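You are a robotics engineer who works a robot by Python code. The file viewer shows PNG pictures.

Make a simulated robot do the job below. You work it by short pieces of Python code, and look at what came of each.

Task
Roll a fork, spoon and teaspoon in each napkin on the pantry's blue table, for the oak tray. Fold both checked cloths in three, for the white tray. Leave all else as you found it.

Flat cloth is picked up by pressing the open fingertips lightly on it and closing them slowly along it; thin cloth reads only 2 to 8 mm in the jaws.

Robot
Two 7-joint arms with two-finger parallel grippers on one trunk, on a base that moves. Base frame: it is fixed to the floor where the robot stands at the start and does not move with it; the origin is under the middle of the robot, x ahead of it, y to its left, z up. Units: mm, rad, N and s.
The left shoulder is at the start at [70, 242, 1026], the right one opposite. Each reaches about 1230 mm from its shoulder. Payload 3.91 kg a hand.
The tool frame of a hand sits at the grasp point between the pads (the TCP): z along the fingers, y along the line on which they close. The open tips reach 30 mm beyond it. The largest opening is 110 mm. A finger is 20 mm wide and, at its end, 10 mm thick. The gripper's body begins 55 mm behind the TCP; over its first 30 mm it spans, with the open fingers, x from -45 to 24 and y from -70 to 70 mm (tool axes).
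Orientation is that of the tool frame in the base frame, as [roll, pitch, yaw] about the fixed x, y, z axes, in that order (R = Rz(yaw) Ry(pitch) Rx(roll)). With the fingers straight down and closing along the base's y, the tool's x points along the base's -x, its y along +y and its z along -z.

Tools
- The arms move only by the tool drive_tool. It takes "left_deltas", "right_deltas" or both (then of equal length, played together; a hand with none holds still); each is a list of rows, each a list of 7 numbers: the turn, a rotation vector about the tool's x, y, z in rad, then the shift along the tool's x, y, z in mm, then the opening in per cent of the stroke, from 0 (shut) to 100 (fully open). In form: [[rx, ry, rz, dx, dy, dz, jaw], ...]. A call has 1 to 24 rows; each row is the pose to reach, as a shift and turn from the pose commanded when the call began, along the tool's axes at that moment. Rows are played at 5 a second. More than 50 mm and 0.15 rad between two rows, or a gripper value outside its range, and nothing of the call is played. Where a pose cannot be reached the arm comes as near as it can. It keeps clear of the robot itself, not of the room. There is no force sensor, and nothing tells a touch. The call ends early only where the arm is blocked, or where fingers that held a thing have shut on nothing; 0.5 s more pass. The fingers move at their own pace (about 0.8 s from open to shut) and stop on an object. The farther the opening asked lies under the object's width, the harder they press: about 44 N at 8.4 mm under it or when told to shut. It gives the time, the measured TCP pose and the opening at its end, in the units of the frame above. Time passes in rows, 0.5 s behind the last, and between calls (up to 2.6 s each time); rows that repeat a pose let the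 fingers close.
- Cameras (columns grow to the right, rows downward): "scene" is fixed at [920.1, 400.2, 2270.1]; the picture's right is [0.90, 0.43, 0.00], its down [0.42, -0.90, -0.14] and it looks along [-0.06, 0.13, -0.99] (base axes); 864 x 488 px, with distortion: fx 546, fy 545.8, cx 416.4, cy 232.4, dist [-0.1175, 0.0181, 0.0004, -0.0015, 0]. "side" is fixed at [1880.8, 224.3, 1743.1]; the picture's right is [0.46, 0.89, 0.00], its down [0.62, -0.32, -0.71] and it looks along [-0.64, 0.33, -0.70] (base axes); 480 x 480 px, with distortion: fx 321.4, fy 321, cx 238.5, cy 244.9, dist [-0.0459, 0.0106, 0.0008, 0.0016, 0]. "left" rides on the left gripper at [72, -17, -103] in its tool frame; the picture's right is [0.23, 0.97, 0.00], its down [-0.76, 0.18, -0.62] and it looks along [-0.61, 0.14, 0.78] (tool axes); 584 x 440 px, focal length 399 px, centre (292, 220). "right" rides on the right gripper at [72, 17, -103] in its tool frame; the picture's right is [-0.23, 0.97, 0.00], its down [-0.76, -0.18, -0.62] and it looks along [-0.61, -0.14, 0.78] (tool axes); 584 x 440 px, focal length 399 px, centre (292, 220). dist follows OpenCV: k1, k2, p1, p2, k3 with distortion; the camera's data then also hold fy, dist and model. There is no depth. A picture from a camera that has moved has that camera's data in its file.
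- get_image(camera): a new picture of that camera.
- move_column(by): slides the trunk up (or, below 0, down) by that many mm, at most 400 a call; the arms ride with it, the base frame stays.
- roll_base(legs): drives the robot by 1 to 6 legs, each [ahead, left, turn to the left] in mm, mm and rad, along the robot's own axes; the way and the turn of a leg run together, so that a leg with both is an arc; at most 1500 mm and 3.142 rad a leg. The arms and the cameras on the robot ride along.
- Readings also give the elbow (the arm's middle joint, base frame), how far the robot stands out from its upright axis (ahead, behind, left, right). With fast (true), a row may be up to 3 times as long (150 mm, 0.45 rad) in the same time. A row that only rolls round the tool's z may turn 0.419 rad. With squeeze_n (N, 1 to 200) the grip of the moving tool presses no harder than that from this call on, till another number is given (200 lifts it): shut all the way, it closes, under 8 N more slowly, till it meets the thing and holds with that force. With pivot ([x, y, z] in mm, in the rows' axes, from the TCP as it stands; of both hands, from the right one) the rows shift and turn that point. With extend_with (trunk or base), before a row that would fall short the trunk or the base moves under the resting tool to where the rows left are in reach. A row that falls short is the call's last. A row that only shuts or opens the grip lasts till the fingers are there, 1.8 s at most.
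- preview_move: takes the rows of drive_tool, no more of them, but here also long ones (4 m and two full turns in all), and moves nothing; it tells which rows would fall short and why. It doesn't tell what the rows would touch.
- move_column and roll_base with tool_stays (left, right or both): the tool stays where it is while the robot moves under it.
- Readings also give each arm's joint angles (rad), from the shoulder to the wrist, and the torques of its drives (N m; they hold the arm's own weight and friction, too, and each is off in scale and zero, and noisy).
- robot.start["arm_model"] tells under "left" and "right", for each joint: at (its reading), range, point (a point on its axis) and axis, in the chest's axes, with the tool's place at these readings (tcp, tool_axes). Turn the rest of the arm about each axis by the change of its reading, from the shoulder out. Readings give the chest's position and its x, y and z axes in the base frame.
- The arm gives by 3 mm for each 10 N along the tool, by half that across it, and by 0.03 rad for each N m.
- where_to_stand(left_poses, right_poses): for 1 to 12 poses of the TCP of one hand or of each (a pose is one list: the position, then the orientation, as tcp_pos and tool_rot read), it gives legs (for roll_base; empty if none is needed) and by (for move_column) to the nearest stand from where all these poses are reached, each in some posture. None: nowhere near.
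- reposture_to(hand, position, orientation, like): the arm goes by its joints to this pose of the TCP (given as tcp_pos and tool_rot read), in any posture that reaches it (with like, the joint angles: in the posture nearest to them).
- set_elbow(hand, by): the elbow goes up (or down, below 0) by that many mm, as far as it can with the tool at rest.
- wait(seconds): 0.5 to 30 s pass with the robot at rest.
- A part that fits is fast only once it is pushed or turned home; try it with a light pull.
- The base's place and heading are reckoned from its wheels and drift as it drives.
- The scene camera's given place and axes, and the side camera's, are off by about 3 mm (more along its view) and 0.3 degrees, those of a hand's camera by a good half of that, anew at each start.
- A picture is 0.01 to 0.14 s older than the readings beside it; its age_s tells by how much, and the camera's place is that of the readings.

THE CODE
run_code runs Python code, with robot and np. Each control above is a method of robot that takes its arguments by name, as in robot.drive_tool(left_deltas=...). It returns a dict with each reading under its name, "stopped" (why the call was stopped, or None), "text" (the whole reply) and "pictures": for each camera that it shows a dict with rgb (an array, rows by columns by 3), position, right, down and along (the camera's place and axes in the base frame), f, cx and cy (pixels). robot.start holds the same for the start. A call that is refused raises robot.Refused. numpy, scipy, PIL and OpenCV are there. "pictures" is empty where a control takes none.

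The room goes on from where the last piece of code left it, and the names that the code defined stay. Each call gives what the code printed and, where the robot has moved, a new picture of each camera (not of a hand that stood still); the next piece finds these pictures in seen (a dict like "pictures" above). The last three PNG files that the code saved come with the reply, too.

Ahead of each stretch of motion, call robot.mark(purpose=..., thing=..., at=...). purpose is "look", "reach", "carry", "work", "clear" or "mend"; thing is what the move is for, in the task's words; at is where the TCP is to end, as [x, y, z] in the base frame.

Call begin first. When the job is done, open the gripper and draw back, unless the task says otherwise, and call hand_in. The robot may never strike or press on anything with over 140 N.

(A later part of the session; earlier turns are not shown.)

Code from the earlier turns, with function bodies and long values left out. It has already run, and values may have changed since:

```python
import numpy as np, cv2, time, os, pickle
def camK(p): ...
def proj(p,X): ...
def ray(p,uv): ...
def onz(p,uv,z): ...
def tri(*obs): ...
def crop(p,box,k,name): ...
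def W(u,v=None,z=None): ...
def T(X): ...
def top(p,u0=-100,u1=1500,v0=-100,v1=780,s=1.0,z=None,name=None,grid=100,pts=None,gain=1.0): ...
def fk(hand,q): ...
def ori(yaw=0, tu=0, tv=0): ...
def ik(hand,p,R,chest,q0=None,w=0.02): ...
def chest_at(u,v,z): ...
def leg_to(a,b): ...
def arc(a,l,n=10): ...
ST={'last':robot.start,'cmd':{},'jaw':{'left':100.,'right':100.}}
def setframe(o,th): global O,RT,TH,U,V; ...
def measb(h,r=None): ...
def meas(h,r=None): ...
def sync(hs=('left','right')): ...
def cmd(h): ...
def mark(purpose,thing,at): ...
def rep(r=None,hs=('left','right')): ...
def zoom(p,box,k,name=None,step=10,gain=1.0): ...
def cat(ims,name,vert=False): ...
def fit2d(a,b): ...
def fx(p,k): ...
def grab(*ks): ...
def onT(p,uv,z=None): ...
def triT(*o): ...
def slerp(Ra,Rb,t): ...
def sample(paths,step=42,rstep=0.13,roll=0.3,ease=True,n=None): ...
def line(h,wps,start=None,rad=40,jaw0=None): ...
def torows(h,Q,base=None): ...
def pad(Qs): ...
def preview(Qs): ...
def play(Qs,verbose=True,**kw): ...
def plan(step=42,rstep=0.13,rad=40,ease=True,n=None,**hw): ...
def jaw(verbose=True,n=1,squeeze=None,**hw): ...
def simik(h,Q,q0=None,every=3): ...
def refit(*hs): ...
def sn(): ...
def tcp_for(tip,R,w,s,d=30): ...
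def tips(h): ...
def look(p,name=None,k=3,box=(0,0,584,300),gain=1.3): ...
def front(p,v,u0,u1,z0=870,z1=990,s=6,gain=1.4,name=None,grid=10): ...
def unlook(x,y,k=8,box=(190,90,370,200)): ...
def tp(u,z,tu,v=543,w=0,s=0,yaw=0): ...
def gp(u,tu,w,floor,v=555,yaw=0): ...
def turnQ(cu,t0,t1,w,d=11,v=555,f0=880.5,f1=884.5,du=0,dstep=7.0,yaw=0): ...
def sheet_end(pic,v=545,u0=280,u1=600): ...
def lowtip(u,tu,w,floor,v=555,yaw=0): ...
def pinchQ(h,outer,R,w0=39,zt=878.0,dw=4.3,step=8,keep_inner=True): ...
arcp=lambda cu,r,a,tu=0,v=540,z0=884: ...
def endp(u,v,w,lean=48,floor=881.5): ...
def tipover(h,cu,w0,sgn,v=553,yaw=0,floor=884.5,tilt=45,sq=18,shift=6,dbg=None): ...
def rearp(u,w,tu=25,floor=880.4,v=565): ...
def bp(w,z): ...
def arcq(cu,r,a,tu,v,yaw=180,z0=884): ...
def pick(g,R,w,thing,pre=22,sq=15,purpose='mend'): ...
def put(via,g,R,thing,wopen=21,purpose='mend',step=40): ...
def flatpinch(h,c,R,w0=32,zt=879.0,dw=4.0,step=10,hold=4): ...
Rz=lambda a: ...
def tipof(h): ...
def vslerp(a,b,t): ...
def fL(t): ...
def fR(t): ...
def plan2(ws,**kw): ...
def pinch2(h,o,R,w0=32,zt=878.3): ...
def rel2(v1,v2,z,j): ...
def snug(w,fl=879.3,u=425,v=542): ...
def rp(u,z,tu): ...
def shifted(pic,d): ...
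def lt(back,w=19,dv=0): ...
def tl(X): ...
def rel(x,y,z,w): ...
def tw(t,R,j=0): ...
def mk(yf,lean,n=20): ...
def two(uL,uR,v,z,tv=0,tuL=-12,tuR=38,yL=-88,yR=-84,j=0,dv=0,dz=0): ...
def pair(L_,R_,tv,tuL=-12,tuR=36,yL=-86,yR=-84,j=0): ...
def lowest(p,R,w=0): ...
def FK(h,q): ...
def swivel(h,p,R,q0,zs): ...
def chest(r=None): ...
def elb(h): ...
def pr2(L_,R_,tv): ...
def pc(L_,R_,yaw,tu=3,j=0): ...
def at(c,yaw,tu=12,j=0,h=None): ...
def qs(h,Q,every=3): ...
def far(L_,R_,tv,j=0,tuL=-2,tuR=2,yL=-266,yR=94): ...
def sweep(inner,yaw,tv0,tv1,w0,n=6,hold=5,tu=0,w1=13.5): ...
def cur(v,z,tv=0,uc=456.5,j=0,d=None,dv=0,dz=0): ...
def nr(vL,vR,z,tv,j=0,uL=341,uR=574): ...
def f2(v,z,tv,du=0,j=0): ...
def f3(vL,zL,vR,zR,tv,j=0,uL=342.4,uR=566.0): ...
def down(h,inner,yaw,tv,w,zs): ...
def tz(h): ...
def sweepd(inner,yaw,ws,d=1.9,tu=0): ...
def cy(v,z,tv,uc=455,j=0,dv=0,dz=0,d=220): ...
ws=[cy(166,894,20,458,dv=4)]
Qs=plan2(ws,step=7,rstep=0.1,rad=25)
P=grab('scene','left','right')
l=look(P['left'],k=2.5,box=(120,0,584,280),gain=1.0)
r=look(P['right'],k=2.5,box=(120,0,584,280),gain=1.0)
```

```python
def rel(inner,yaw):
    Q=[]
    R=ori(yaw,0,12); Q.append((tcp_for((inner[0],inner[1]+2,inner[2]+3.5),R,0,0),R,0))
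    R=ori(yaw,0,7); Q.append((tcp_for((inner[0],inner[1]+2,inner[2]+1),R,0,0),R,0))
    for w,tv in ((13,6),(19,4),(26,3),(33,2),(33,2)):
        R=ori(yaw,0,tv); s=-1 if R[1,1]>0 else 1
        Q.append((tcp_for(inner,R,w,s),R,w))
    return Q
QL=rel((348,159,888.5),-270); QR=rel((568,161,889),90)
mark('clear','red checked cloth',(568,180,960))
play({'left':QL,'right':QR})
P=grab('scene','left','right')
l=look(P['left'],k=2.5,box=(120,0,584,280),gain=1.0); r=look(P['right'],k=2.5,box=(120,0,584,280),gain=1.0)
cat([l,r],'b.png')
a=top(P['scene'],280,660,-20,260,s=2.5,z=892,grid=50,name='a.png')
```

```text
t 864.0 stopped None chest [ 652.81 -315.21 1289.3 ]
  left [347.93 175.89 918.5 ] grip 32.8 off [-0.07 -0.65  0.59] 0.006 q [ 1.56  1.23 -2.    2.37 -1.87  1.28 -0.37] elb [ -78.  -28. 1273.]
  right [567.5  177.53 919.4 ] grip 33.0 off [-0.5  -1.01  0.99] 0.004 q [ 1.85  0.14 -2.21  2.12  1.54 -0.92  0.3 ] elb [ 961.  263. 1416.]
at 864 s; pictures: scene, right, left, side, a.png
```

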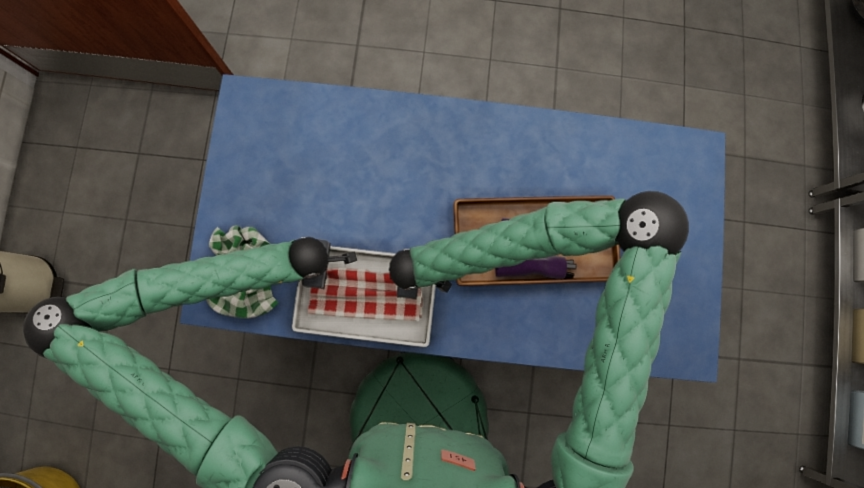

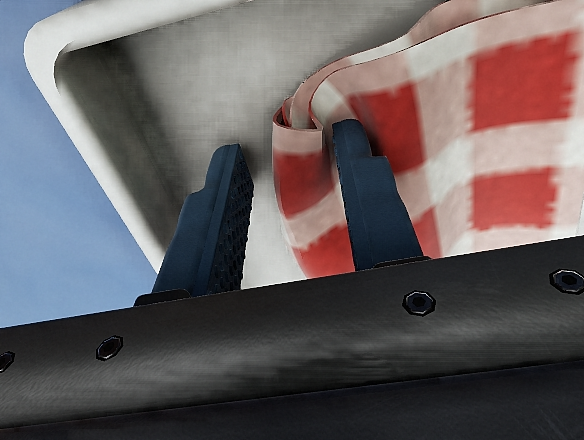

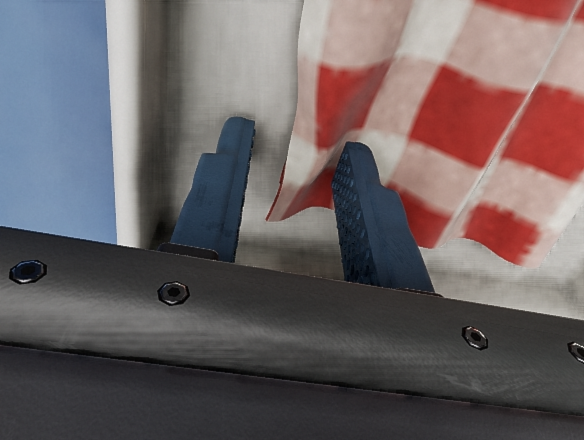

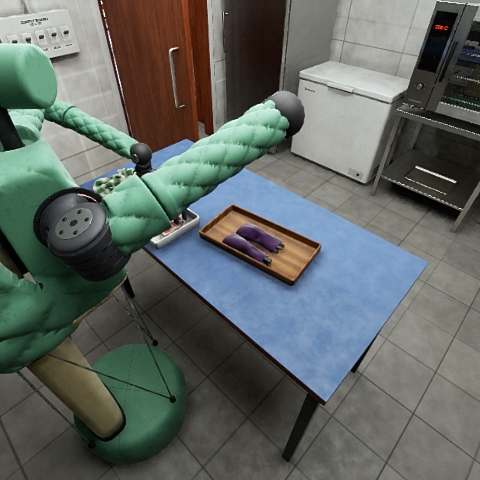

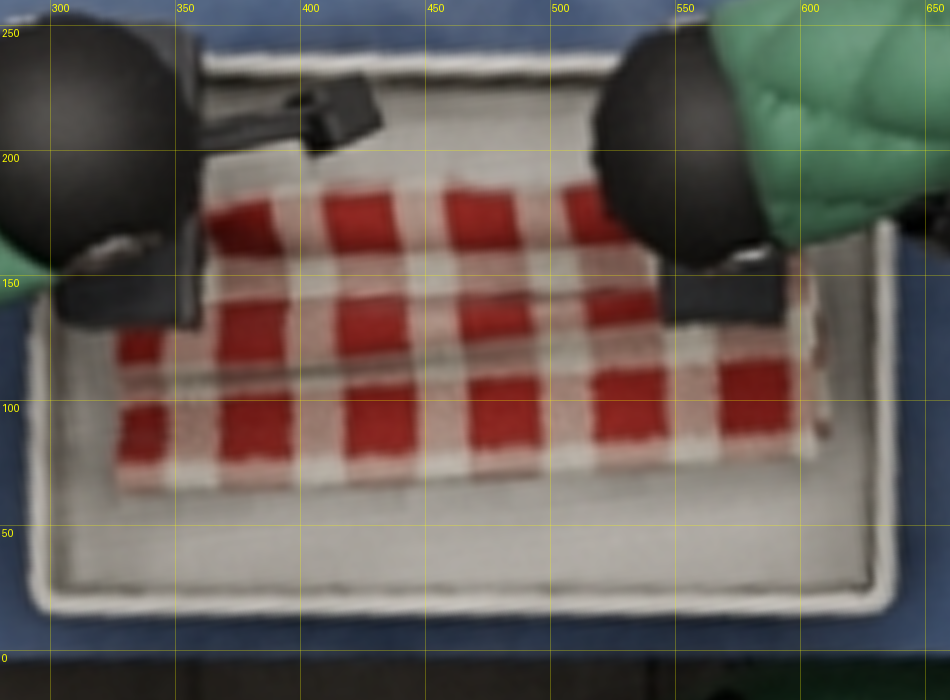

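View /workdir/runs/start0/b.png

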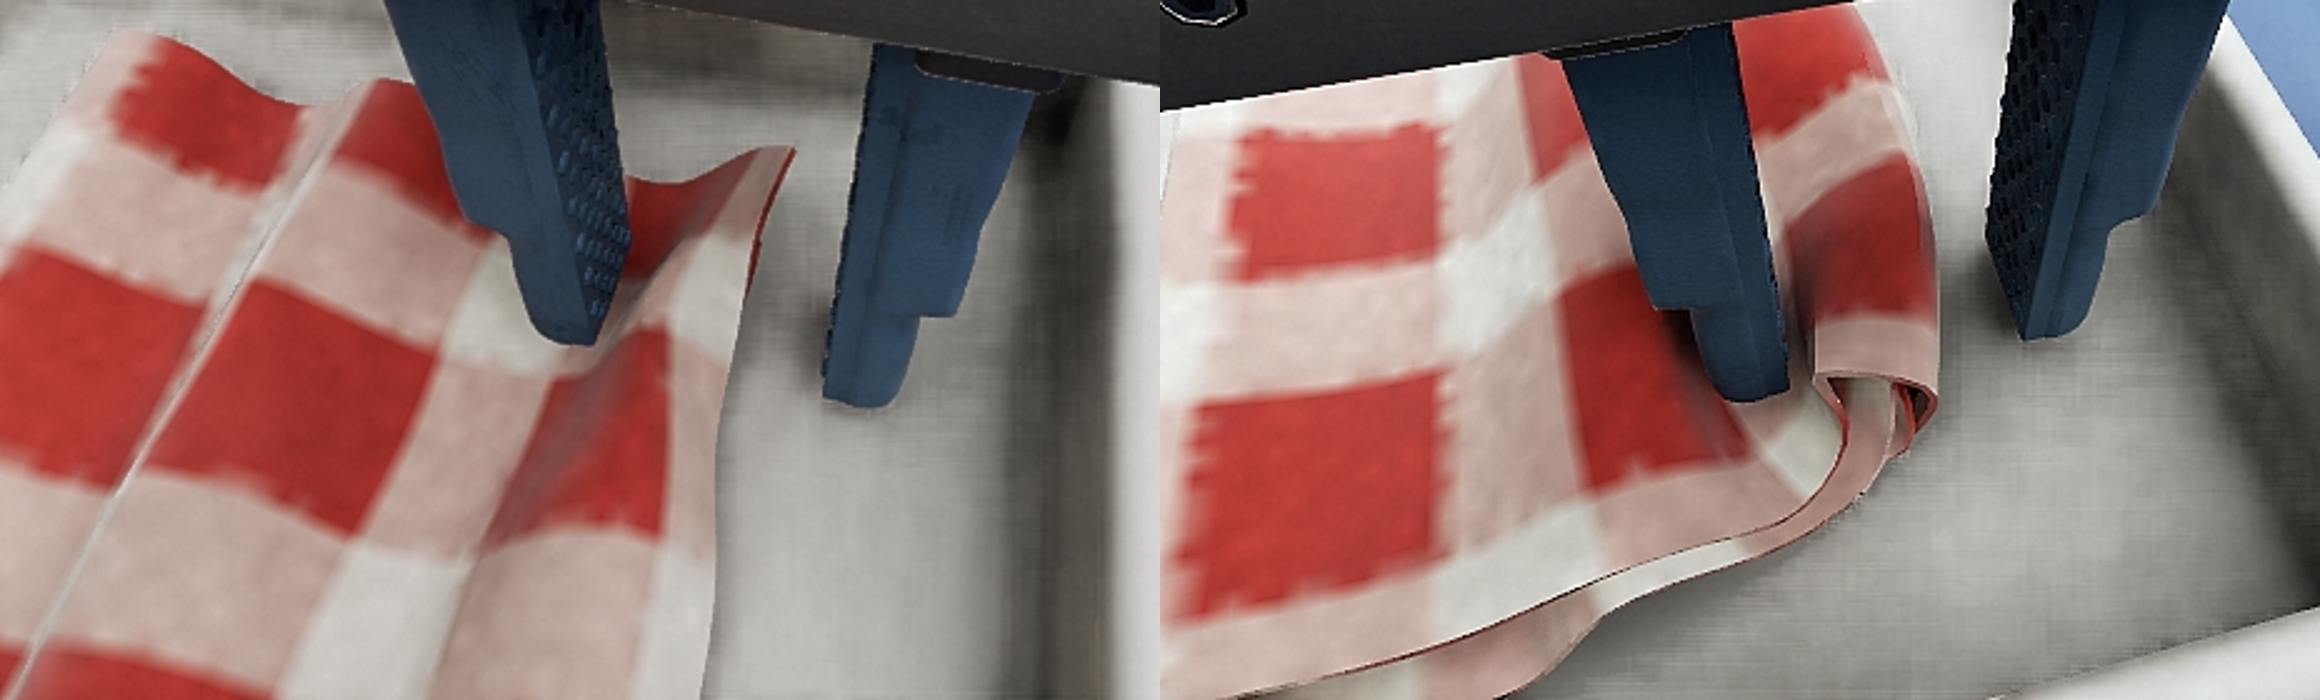

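```python
ws=[cy(178,905,4,458,j=33),cy(190,945,14,458,j=33)]
Qs=plan2(ws,step=20,rstep=0.1,rad=15)
play(Qs)
P=grab('scene','left','right')
l=look(P['left'],k=2.5,box=(120,0,584,280),gain=1.0); r=look(P['right'],k=2.5,box=(120,0,584,280),gain=1.0)
cat([l,r],'b.png')
a=top(P['scene'],280,660,-20,260,s=2.5,z=892,grid=50,name='a.png')
print({k:v for k,v in robot.start.items() if k not in ('pictures','arm_model','text')})
```

```text
t 865.5 stopped None chest [ 653.42 -314.15 1288.9 ]
  left [346.88 196.78 974.6 ] grip 32.5 off [-0.6  -0.48  0.5 ] 0.004 q [ 1.65  1.2  -1.95  2.28 -1.53  1.42 -0.5 ] elb [ -71.  -13. 1294.]
  right [568.18 196.49 974.7 ] grip 32.8 off [-0.34 -0.76  0.6 ] 0.005 q [ 1.84  0.24 -2.09  2.05  1.88 -1.01  0.01] elb [1010.  257. 1412.]
{'stopped': None, 'time_s': 0.0, 'left_tcp_pos': [467.1, 569.0, 1027.7], 'left_tool_rot': [3.14, -0.002, 3.142], 'left_grip_width': 110.0, 'left_joint angles': [-0.635, 1.468, 1.138, 2.194, 1.799, -2.019, 0.592], 'left_joint torques': [11.66, 30.18, 14.51, -2.94, 0.16, -0.02, -0.38], 'left_elbow': [69.0, 784.0, 998.0], 'right_tcp_pos': [638.8, 58.3, 1029.4], 'right_tool_rot': [-3.14, 0.0, -3.142], 'right_grip_width': 110.0, 'right_joint angles': [1.826, 0.435, -1.471, 1.904, 1.852, -1.682, 1.497], 'right_joint torques': [44.72, -0.43, 19.82, -1.54, 0.01, -0.24, -0.26], 'right_elbow': [559.0, -437.0, 1157.0], 'trunk travel left (down, up)': [-471.0, 469.0], 'robot x, y, heading': [-0.6, -3.5, 0.001], 'stands out': [690.0, 270.0, 870.0, 510.0], 'chest position': [7.4, 3.9, 1024.9], 'chest axes': [[1.0, -0.0002, -0.0072], [0.0002, 1.0, -0.0038], [0.0072, 0.0038, 1.0]]}
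at 865 s; pictures: scene, right, left, side, a.png
```

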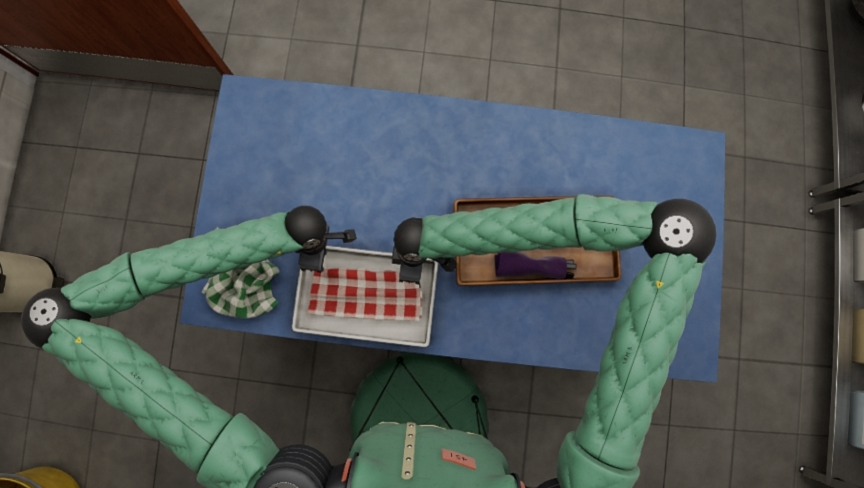

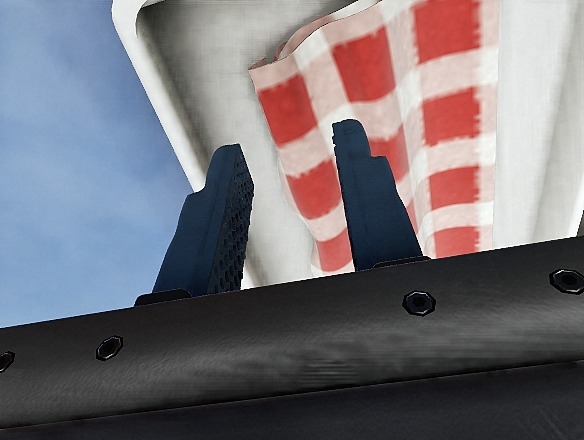

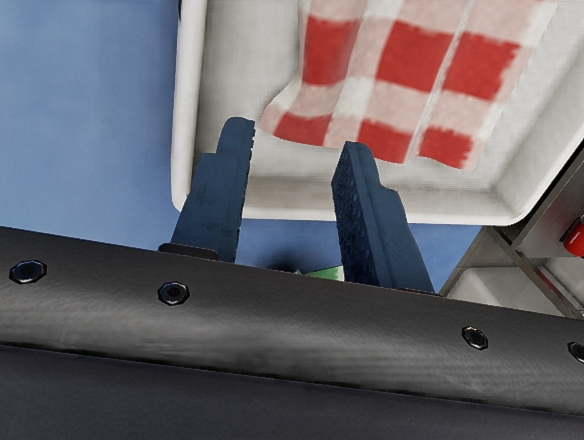

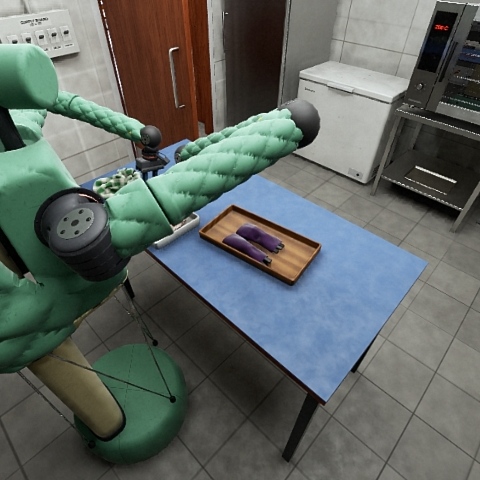

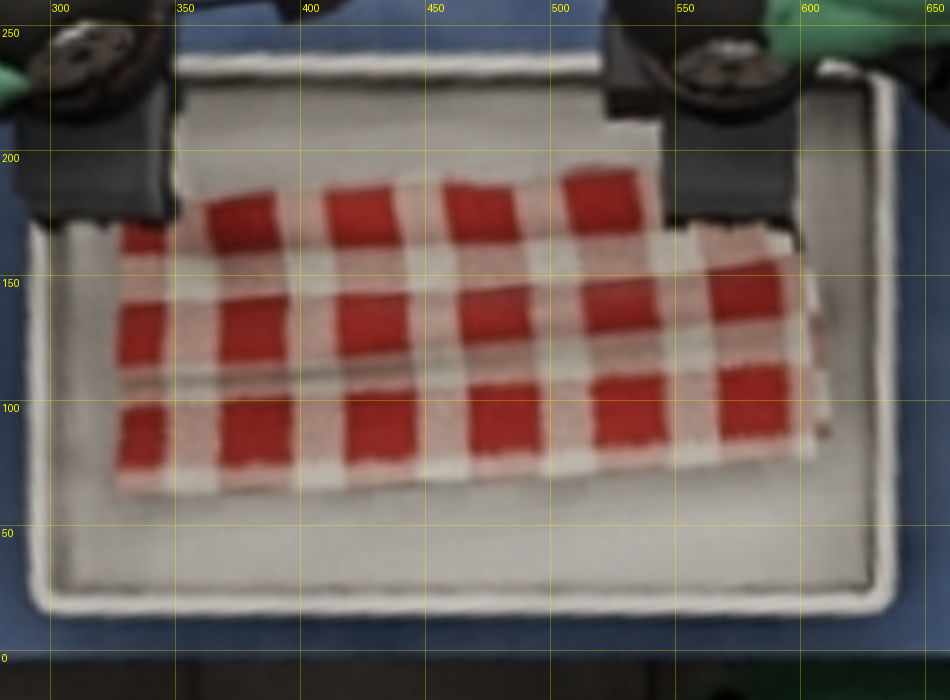

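View /workdir/runs/start0/b.png

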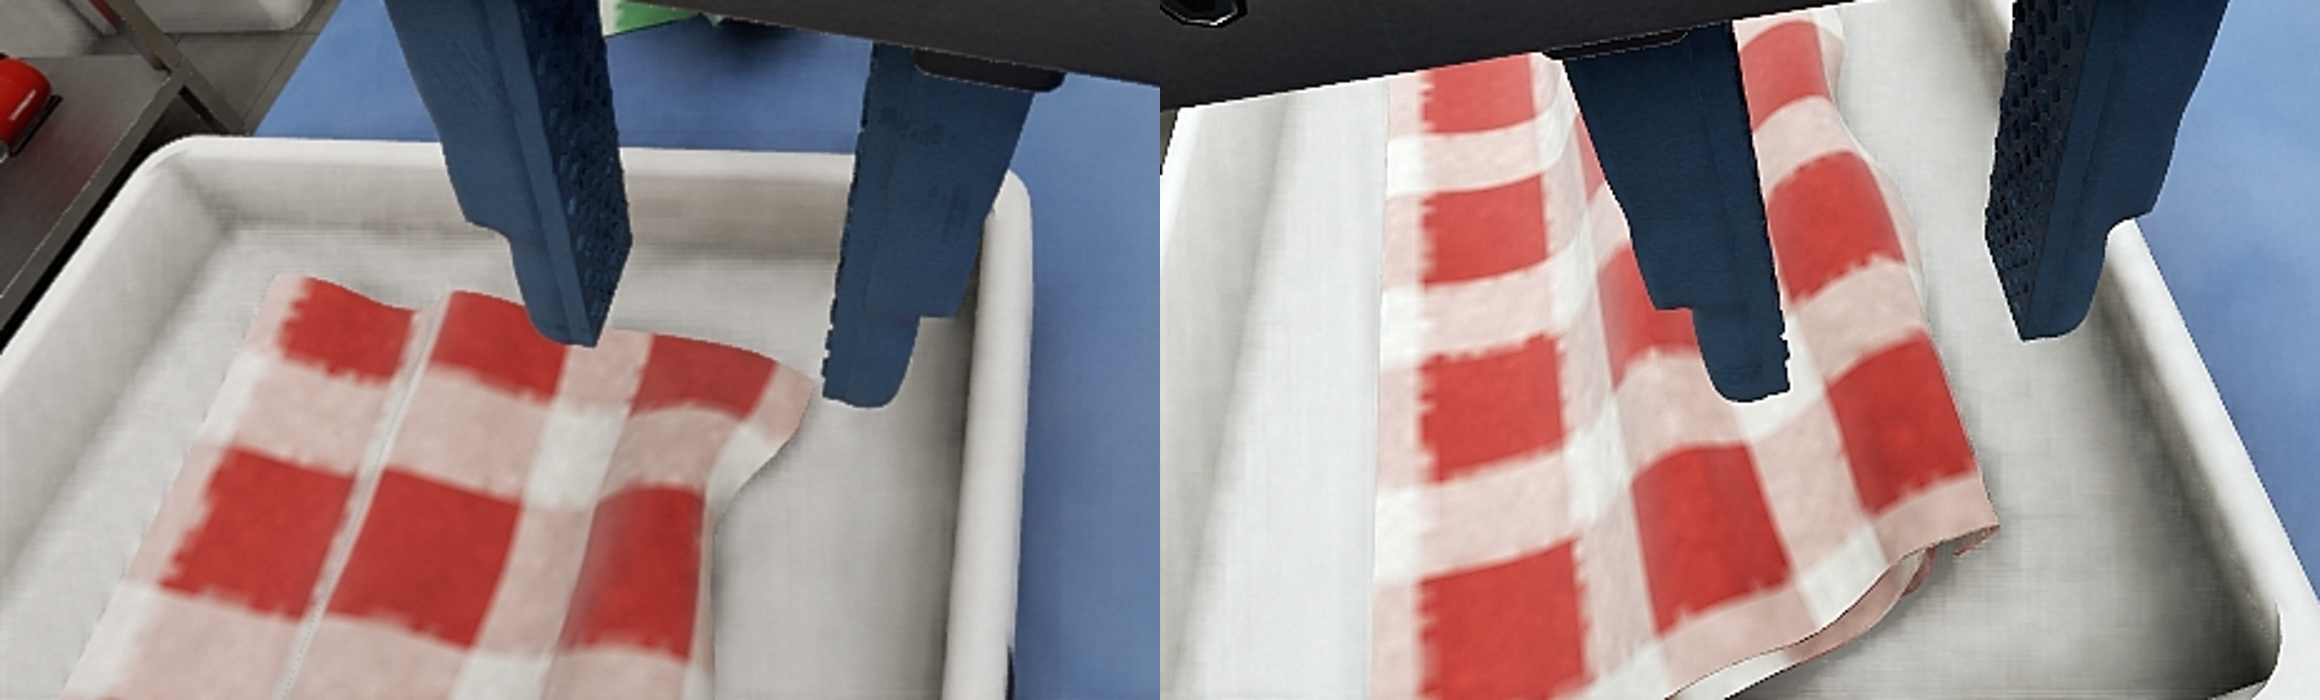

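```python
b=top(P['left'],300,420,110,230,s=7,z=893,grid=10,gain=0.9)
c=top(P['right'],510,630,110,230,s=7,z=895,grid=10,gain=0.9)
cat([b,c],'a.png')
print(T(P['left']['position']),T(P['right']['position']), ST['last']['trunk travel left (down, up)'])
def qs2(h,Q,dz,every=3,q=None):
    q=np.array(ST['last'][h+'_joint angles'] if q is None else q); c,C=chest()
    for i,(p,R,j) in enumerate(Q):
        q,e,er,pts=ik(h,p,R,(c+[0,0,dz],C),q)
        if i%every==0 or i==len(Q)-1: print(h,i,(np.array(p)+30*R[:,2]).round(),q.round(2),round(e,1),round(er,3),pts[3].round(),pts[5].round())
ws=[cy(330,1300,5),cy(235,1230,15),cy(45,1000,30),cy(170,897,30),cy(285,885,0),cy(250,970,0),cy(185,1005,-5),cy(110,975,-15),cy(70,900,-25)]
Qs=plan2(ws,step=60,rstep=0.2)
for h in Qs: qs2(h,Qs[h],150,2)
```

```text
[ 417.56  238.79 1072.1 ] [ 642.95  205.17 1078.3 ] [-734.0, 206.0]
left 0 [348. 201. 973.] [ 1.47  1.12 -2.    2.15 -1.69  1.26 -0.52] 0.0 0.0 [ -51.   26. 1396.] [ 344.  252. 1187.]
left 2 [ 347.  245. 1085.] [ 1.58  1.15 -1.88  2.17 -1.57  1.4  -0.55] 0.0 0.0 [ -58.   16. 1432.] [ 343.  285. 1301.]
left 4 [ 346.  289. 1197.] [ 1.71  1.14 -1.79  2.13 -1.45  1.52 -0.58] 0.0 0.0 [ -56.   19. 1468.] [ 342.  318. 1415.]
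left 6 [ 345.  295. 1274.] [ 1.81  1.13 -1.75  2.1  -1.33  1.62 -0.59] 0.0 0.0 [ -53.   19. 1496.] [ 341.  328. 1492.]
left 8 [ 345.  204. 1193.] [ 1.73  1.2  -1.83  2.24 -1.33  1.58 -0.53] 0.0 0.0 [ -70.   -8. 1466.] [ 341.  270. 1402.]
left 10 [ 345.  127. 1099.] [ 1.59  1.23 -1.92  2.31 -1.42  1.5  -0.5 ] 0.0 0.0 [ -79.  -25. 1431.] [ 341.  215. 1301.]
left 12 [ 345.   59. 1002.] [ 1.4   1.22 -1.99  2.31 -1.52  1.41 -0.49] 0.0 0.0 [ -76.  -26. 1389.] [ 341.  169. 1193.]
left 14 [345. 143. 920.] [ 1.3   1.08 -1.95  2.05 -1.52  1.35 -0.61] 0.0 0.0 [ -39.   34. 1351.] [ 341.  253. 1110.]
left 16 [345. 233. 889.] [ 1.27  1.05 -1.9   1.98 -1.75  1.21 -0.59] 0.0 0.0 [ -30.   45. 1340.] [ 341.  284. 1103.]
left 18 [345. 261. 943.] [ 1.3   1.12 -1.84  2.1  -1.95  1.18 -0.48] 0.0 0.0 [ -50.   18. 1358.] [ 341.  261. 1162.]
left 20 [345. 166. 996.] [ 1.27  1.29 -1.83  2.39 -2.17  1.21 -0.32] 0.0 0.0 [ -89.  -60. 1376.] [ 341.  138. 1214.]
left 22 [345.  84. 925.] [ 0.99  1.33 -1.91  2.49 -2.83  1.13 -0.03] 0.0 0.0 [ -99. -109. 1341.] [ 341.    3. 1130.]
left 23 [345.  70. 900.] [-0.58  0.75 -0.13  2.47 -2.86  1.31 -0.9 ] 2.1 0.014 [  47. -427. 1087.] [ 337.  -20. 1101.]
right 0 [568. 201. 973.] [ 1.66  0.2  -2.18  1.92  1.71 -0.96 -0.  ] 0.0 0.0 [ 987.  278. 1465.] [ 572.  252. 1187.]
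right 2 [ 567.  245. 1085.] [ 1.76  0.26 -2.04  1.94  1.8  -1.1  -0.05] 0.0 0.0 [1020.  266. 1520.] [ 571.  285. 1301.]
right 4 [ 566.  289. 1197.] [ 1.85  0.3  -1.92  1.91  1.89 -1.23 -0.11] 0.0 0.0 [1040.  250. 1572.] [ 570.  318. 1415.]
right 6 [ 565.  295. 1274.] [ 1.9   0.32 -1.84  1.88  1.99 -1.33 -0.14] 0.0 0.0 [1049.  239. 1600.] [ 569.  328. 1492.]
right 8 [ 565.  204. 1193.] [ 1.79  0.32 -1.87  2.    1.99 -1.26 -0.05] 0.0 0.0 [1050.  255. 1541.] [ 569.  270. 1403.]
right 10 [ 565.  127. 1099.] [ 1.65  0.3  -1.93  2.08  1.9  -1.18  0.04] 0.0 0.0 [1039.  267. 1466.] [ 569.  215. 1301.]
right 12 [ 565.   59. 1002.] [ 1.47  0.27 -2.    2.08  1.81 -1.11  0.07] 0.0 0.0 [1026.  267. 1372.] [ 569.  169. 1193.]
right 14 [565. 143. 920.] [ 1.37  0.27 -2.    1.84  1.8  -1.17 -0.14] 0.0 0.0 [1025.  256. 1316.] [ 569.  253. 1110.]
right 16 [565. 233. 889.] [ 1.38  0.26 -2.01  1.77  1.53 -1.13 -0.08] 0.0 0.0 [1018.  260. 1323.] [ 569.  284. 1103.]
right 18 [565. 261. 943.] [ 1.45  0.28 -1.99  1.88  1.3  -1.17  0.09] 0.0 0.0 [1029.  264. 1359.] [ 569.  261. 1163.]
right 20 [565. 166. 996.] [ 1.47  0.28 -1.97  2.15  1.11 -1.3   0.39] 0.0 0.0 [1026.  267. 1372.] [ 569.  138. 1214.]
right 22 [565.  84. 925.] [ 1.32  0.17 -2.12  2.24  0.68 -1.51  0.68] 0.0 0.0 [ 970.  259. 1286.] [ 569.    2. 1130.]
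right 23 [565.  70. 900.] [ 1.27  0.14 -2.16  2.22  0.57 -1.57  0.72] 0.0 0.0 [ 958.  250. 1256.] [ 569.  -23. 1099.]
at 865 s; pictures: a.png
```

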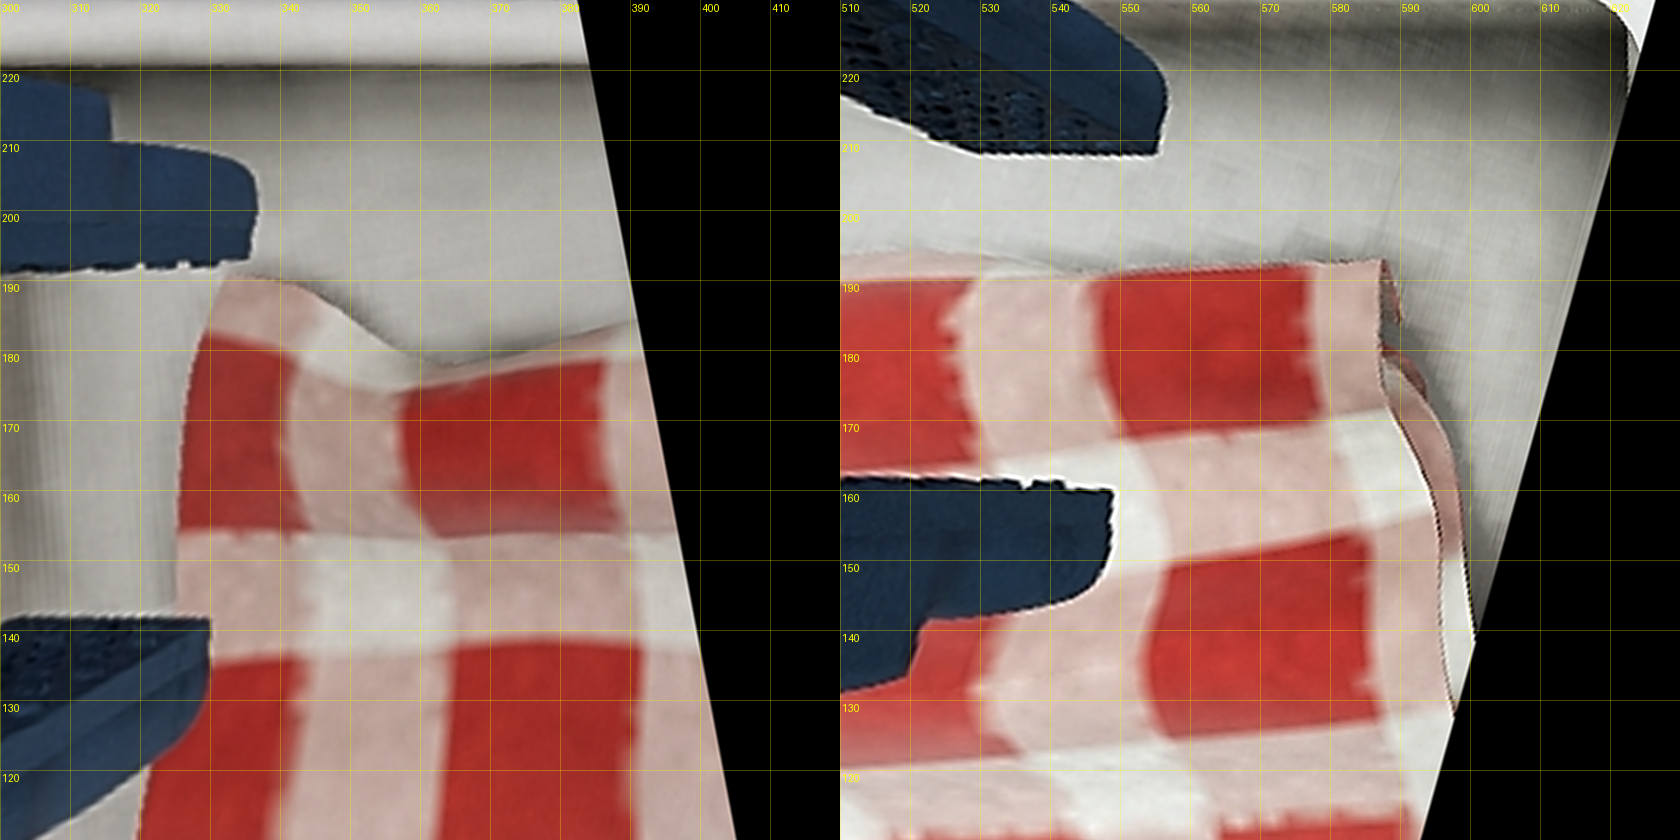

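View /workdir/runs/start0/a.png

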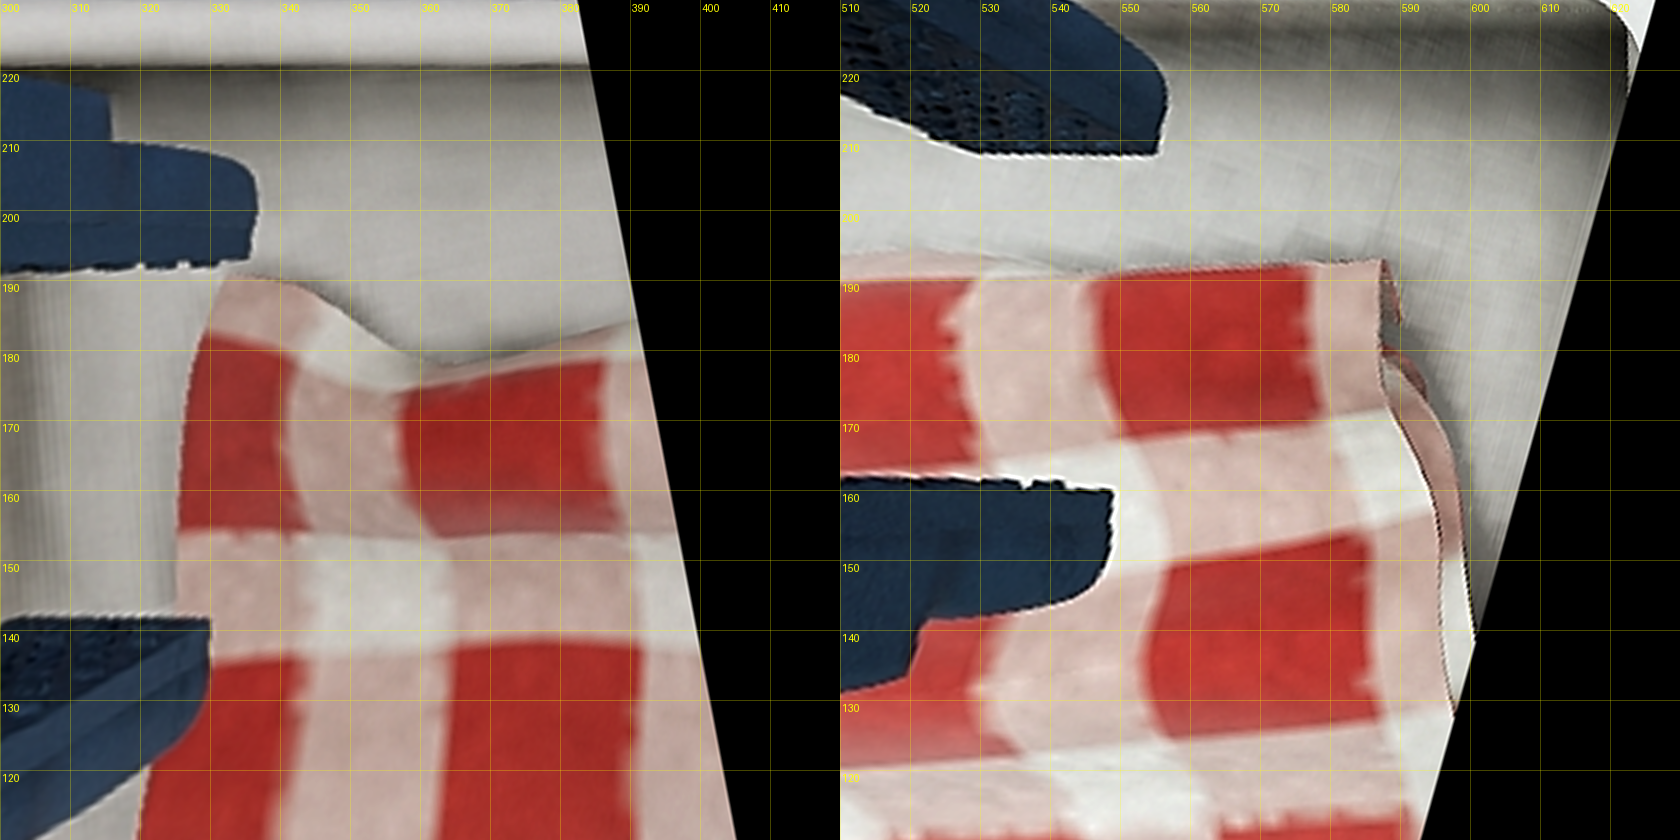

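```python
refit('left','right')
iL=(340,167,885.6); iR=(567,173,886.0)
SL=sweepd(iL,-270,[30,30,26,22,18],d=1.9); SR=sweepd(iR,90,[27,27,24,21,18],d=1.2)
Qs=plan(step=18,rad=10,left=[(SL[0][0]+[0,0,22],SL[0][1],30),(SL[0][0]+[0,0,3],SL[0][1],30)],right=[(SR[0][0]+[0,0,22],SR[0][1],27),(SR[0][0]+[0,0,3],SR[0][1],27)])
mark('mend','red checked cloth',SR[-1][0])
play({'left':Qs['left']+SL,'right':Qs['right']+SR},squeeze_n=40); tz('left'); tz('right')
P=grab('left','right')
l=look(P['left'],k=5,box=(200,0,420,220)); r=look(P['right'],k=5,box=(200,0,420,220))
cat([l,r],'b.png')
```

```text
t 867.7 stopped None chest [ 653.51 -315.04 1288.9 ]
  left [339.96 181.11 917.6 ] grip 18.2 off [-0.04  2.28  3.  ] 0.007 q [ 1.58  1.23 -2.01  2.33 -1.8   1.29 -0.42] elb [ -78.  -28. 1276.]
  right [566.75 184.96 918.2 ] grip 18.2 off [-0.25  1.02  2.85] 0.007 q [ 1.84  0.14 -2.21  2.09  1.59 -0.92  0.24] elb [ 961.  263. 1415.]
left outer [340.1  187.46 886.9 ] inner [340.12 169.33 888.55]
right outer [566.95 192.11 887.68] inner [566.99 173.95 888.85]
at 868 s; pictures: scene, right, left, side
```

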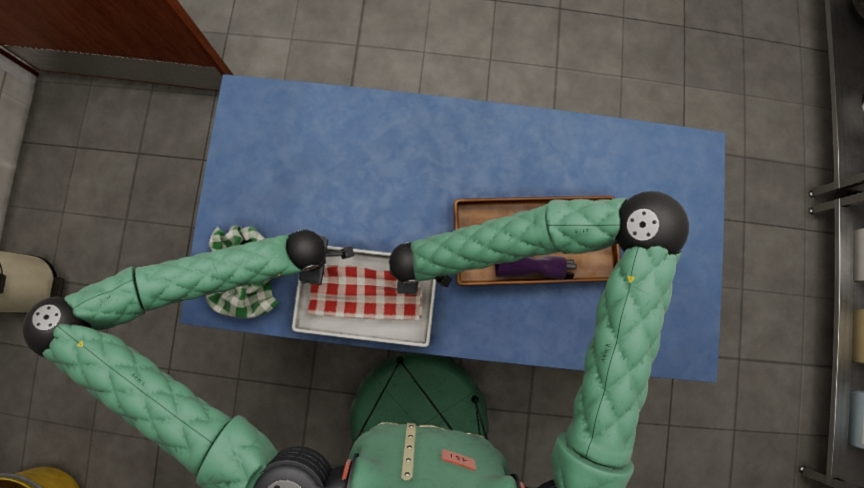

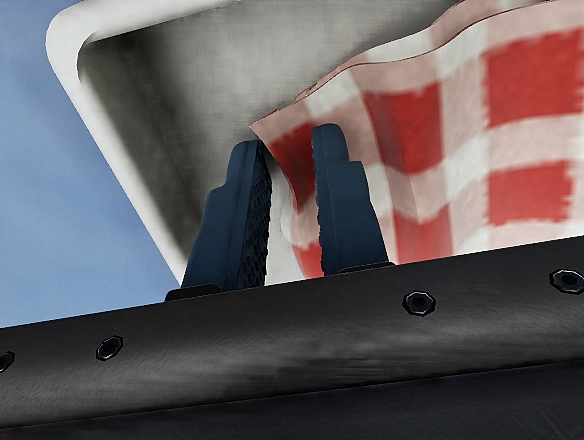

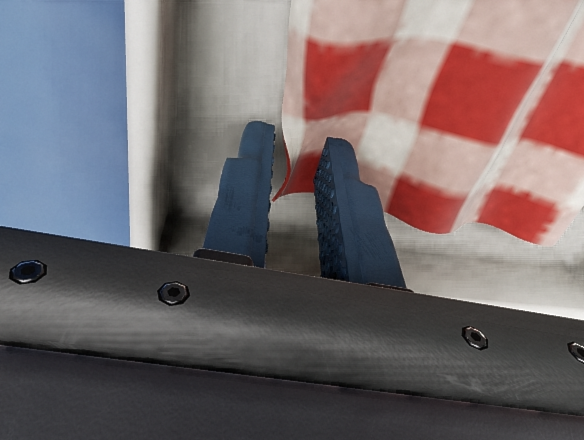

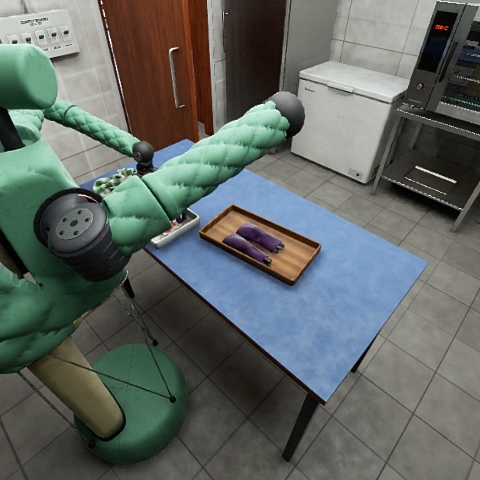

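View /workdir/runs/start0/b.png

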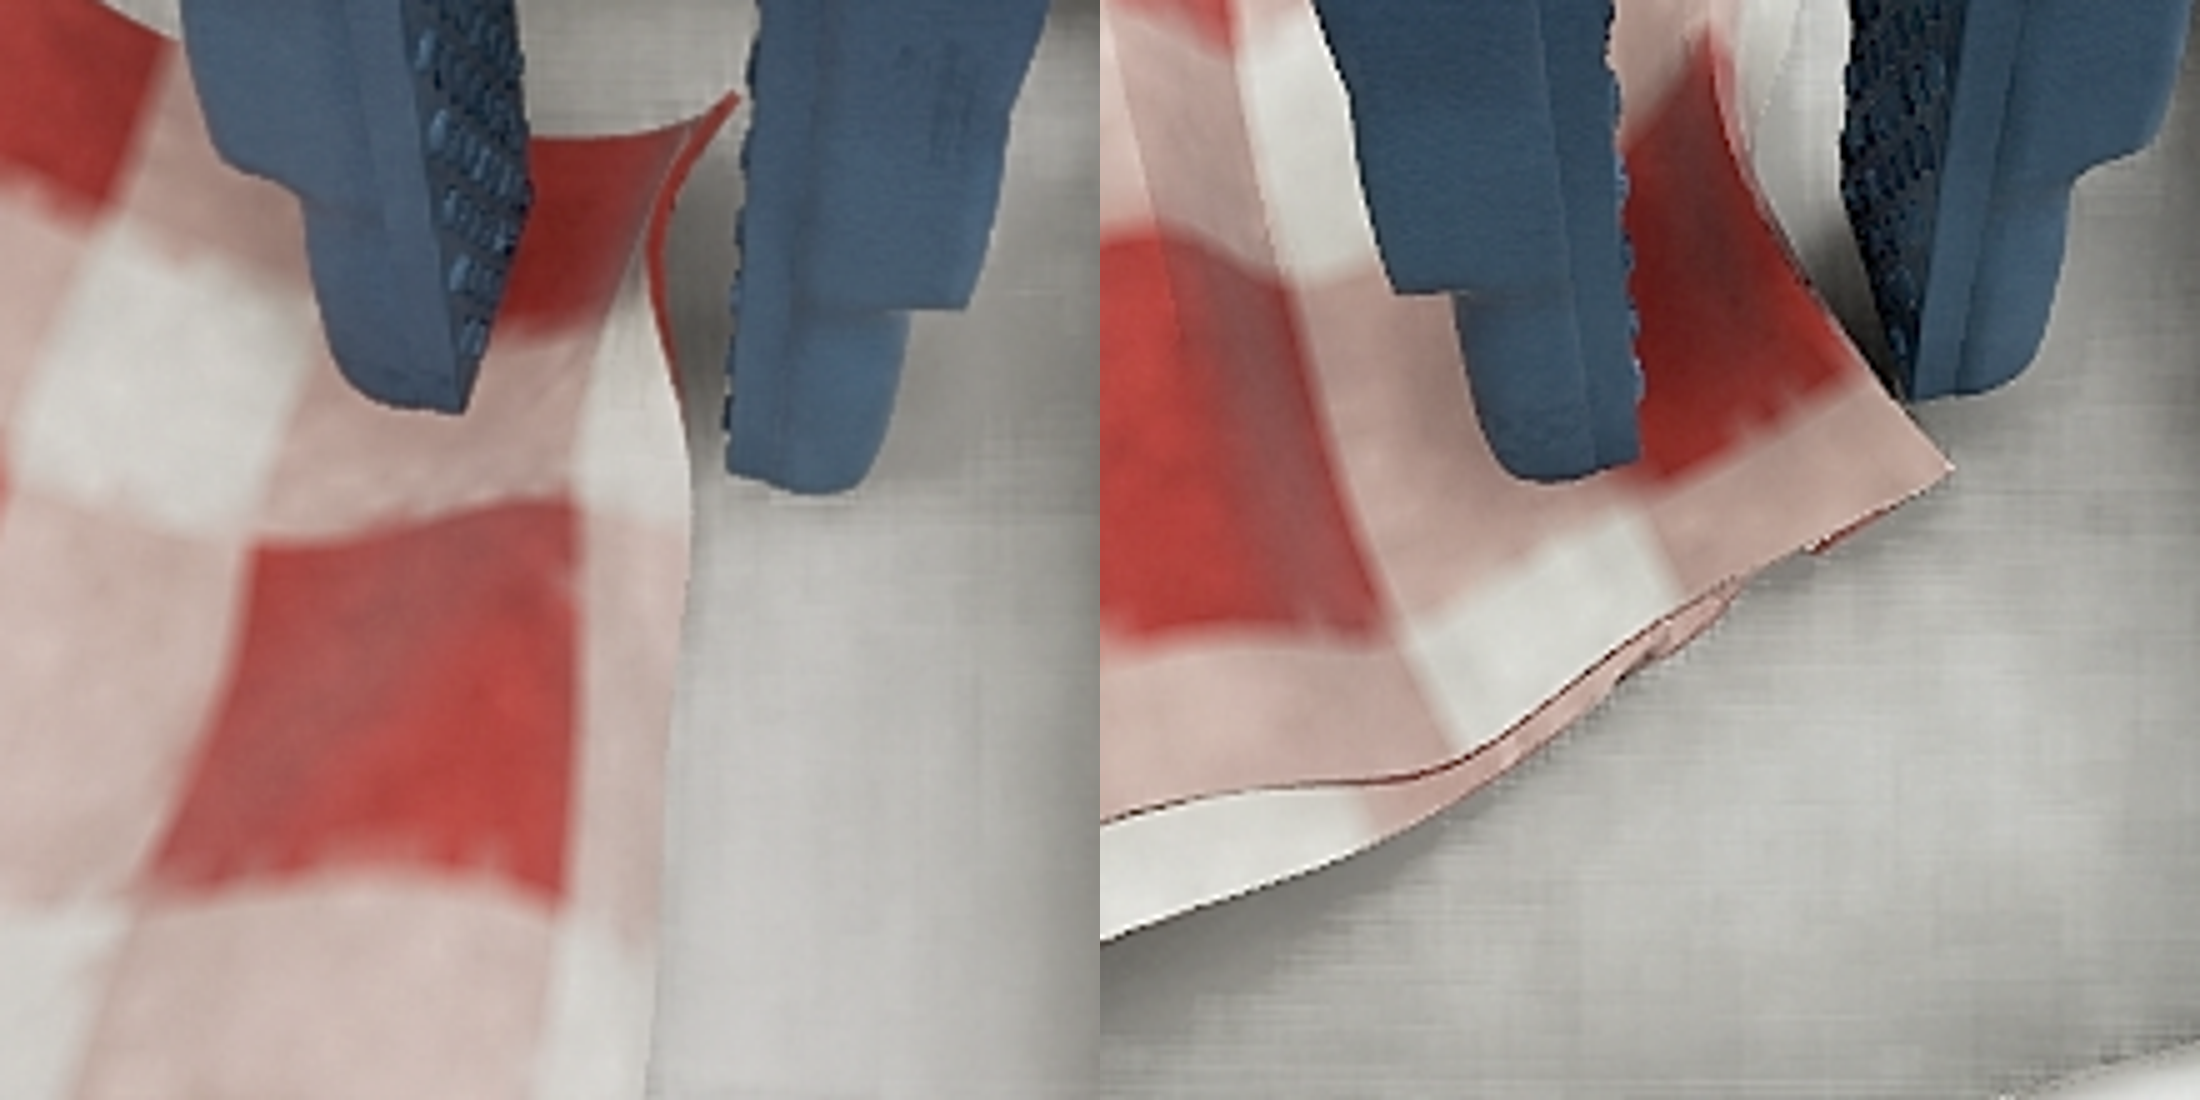

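```python
QL=sweepd(iL,-270,[13.5]); p,R,_=QL[-1]; QL+=[(p+[0,0,4.5],R,0)]*5
QR=sweepd(iR,90,[13.5],d=1.0); p,R,_=QR[-1]; QR+=[(p+[0,0,4.5],R,0)]*5
play({'left':QL,'right':QR},squeeze_n=22); tz('left'); tz('right')
P=grab('left','right')
l=look(P['left'],k=5,box=(200,0,420,220)); r=look(P['right'],k=5,box=(200,0,420,220))
cat([l,r],'b.png')
```

```text
t 869.7 stopped None chest [ 652.83 -314.58 1288.8 ]
  left [340.3  177.46 919.  ] grip 2.1 off [ 0.3   0.19 -0.08] 0.001 q [ 1.58  1.23 -2.01  2.33 -1.77  1.31 -0.43] elb [ -77.  -26. 1276.]
  right [566.69 181.36 919.9 ] grip 2.6 off [-0.31 -0.48 -0.05] 0.007 q [ 1.84  0.15 -2.2   2.1   1.6  -0.92  0.24] elb [ 963.  264. 1415.]
left outer [340.3  174.89 889.09] inner [340.3  172.81 889.34]
right outer [566.84 180.45 889.89] inner [566.85 177.86 890.08]
at 870 s; pictures: scene, right, left, side
```

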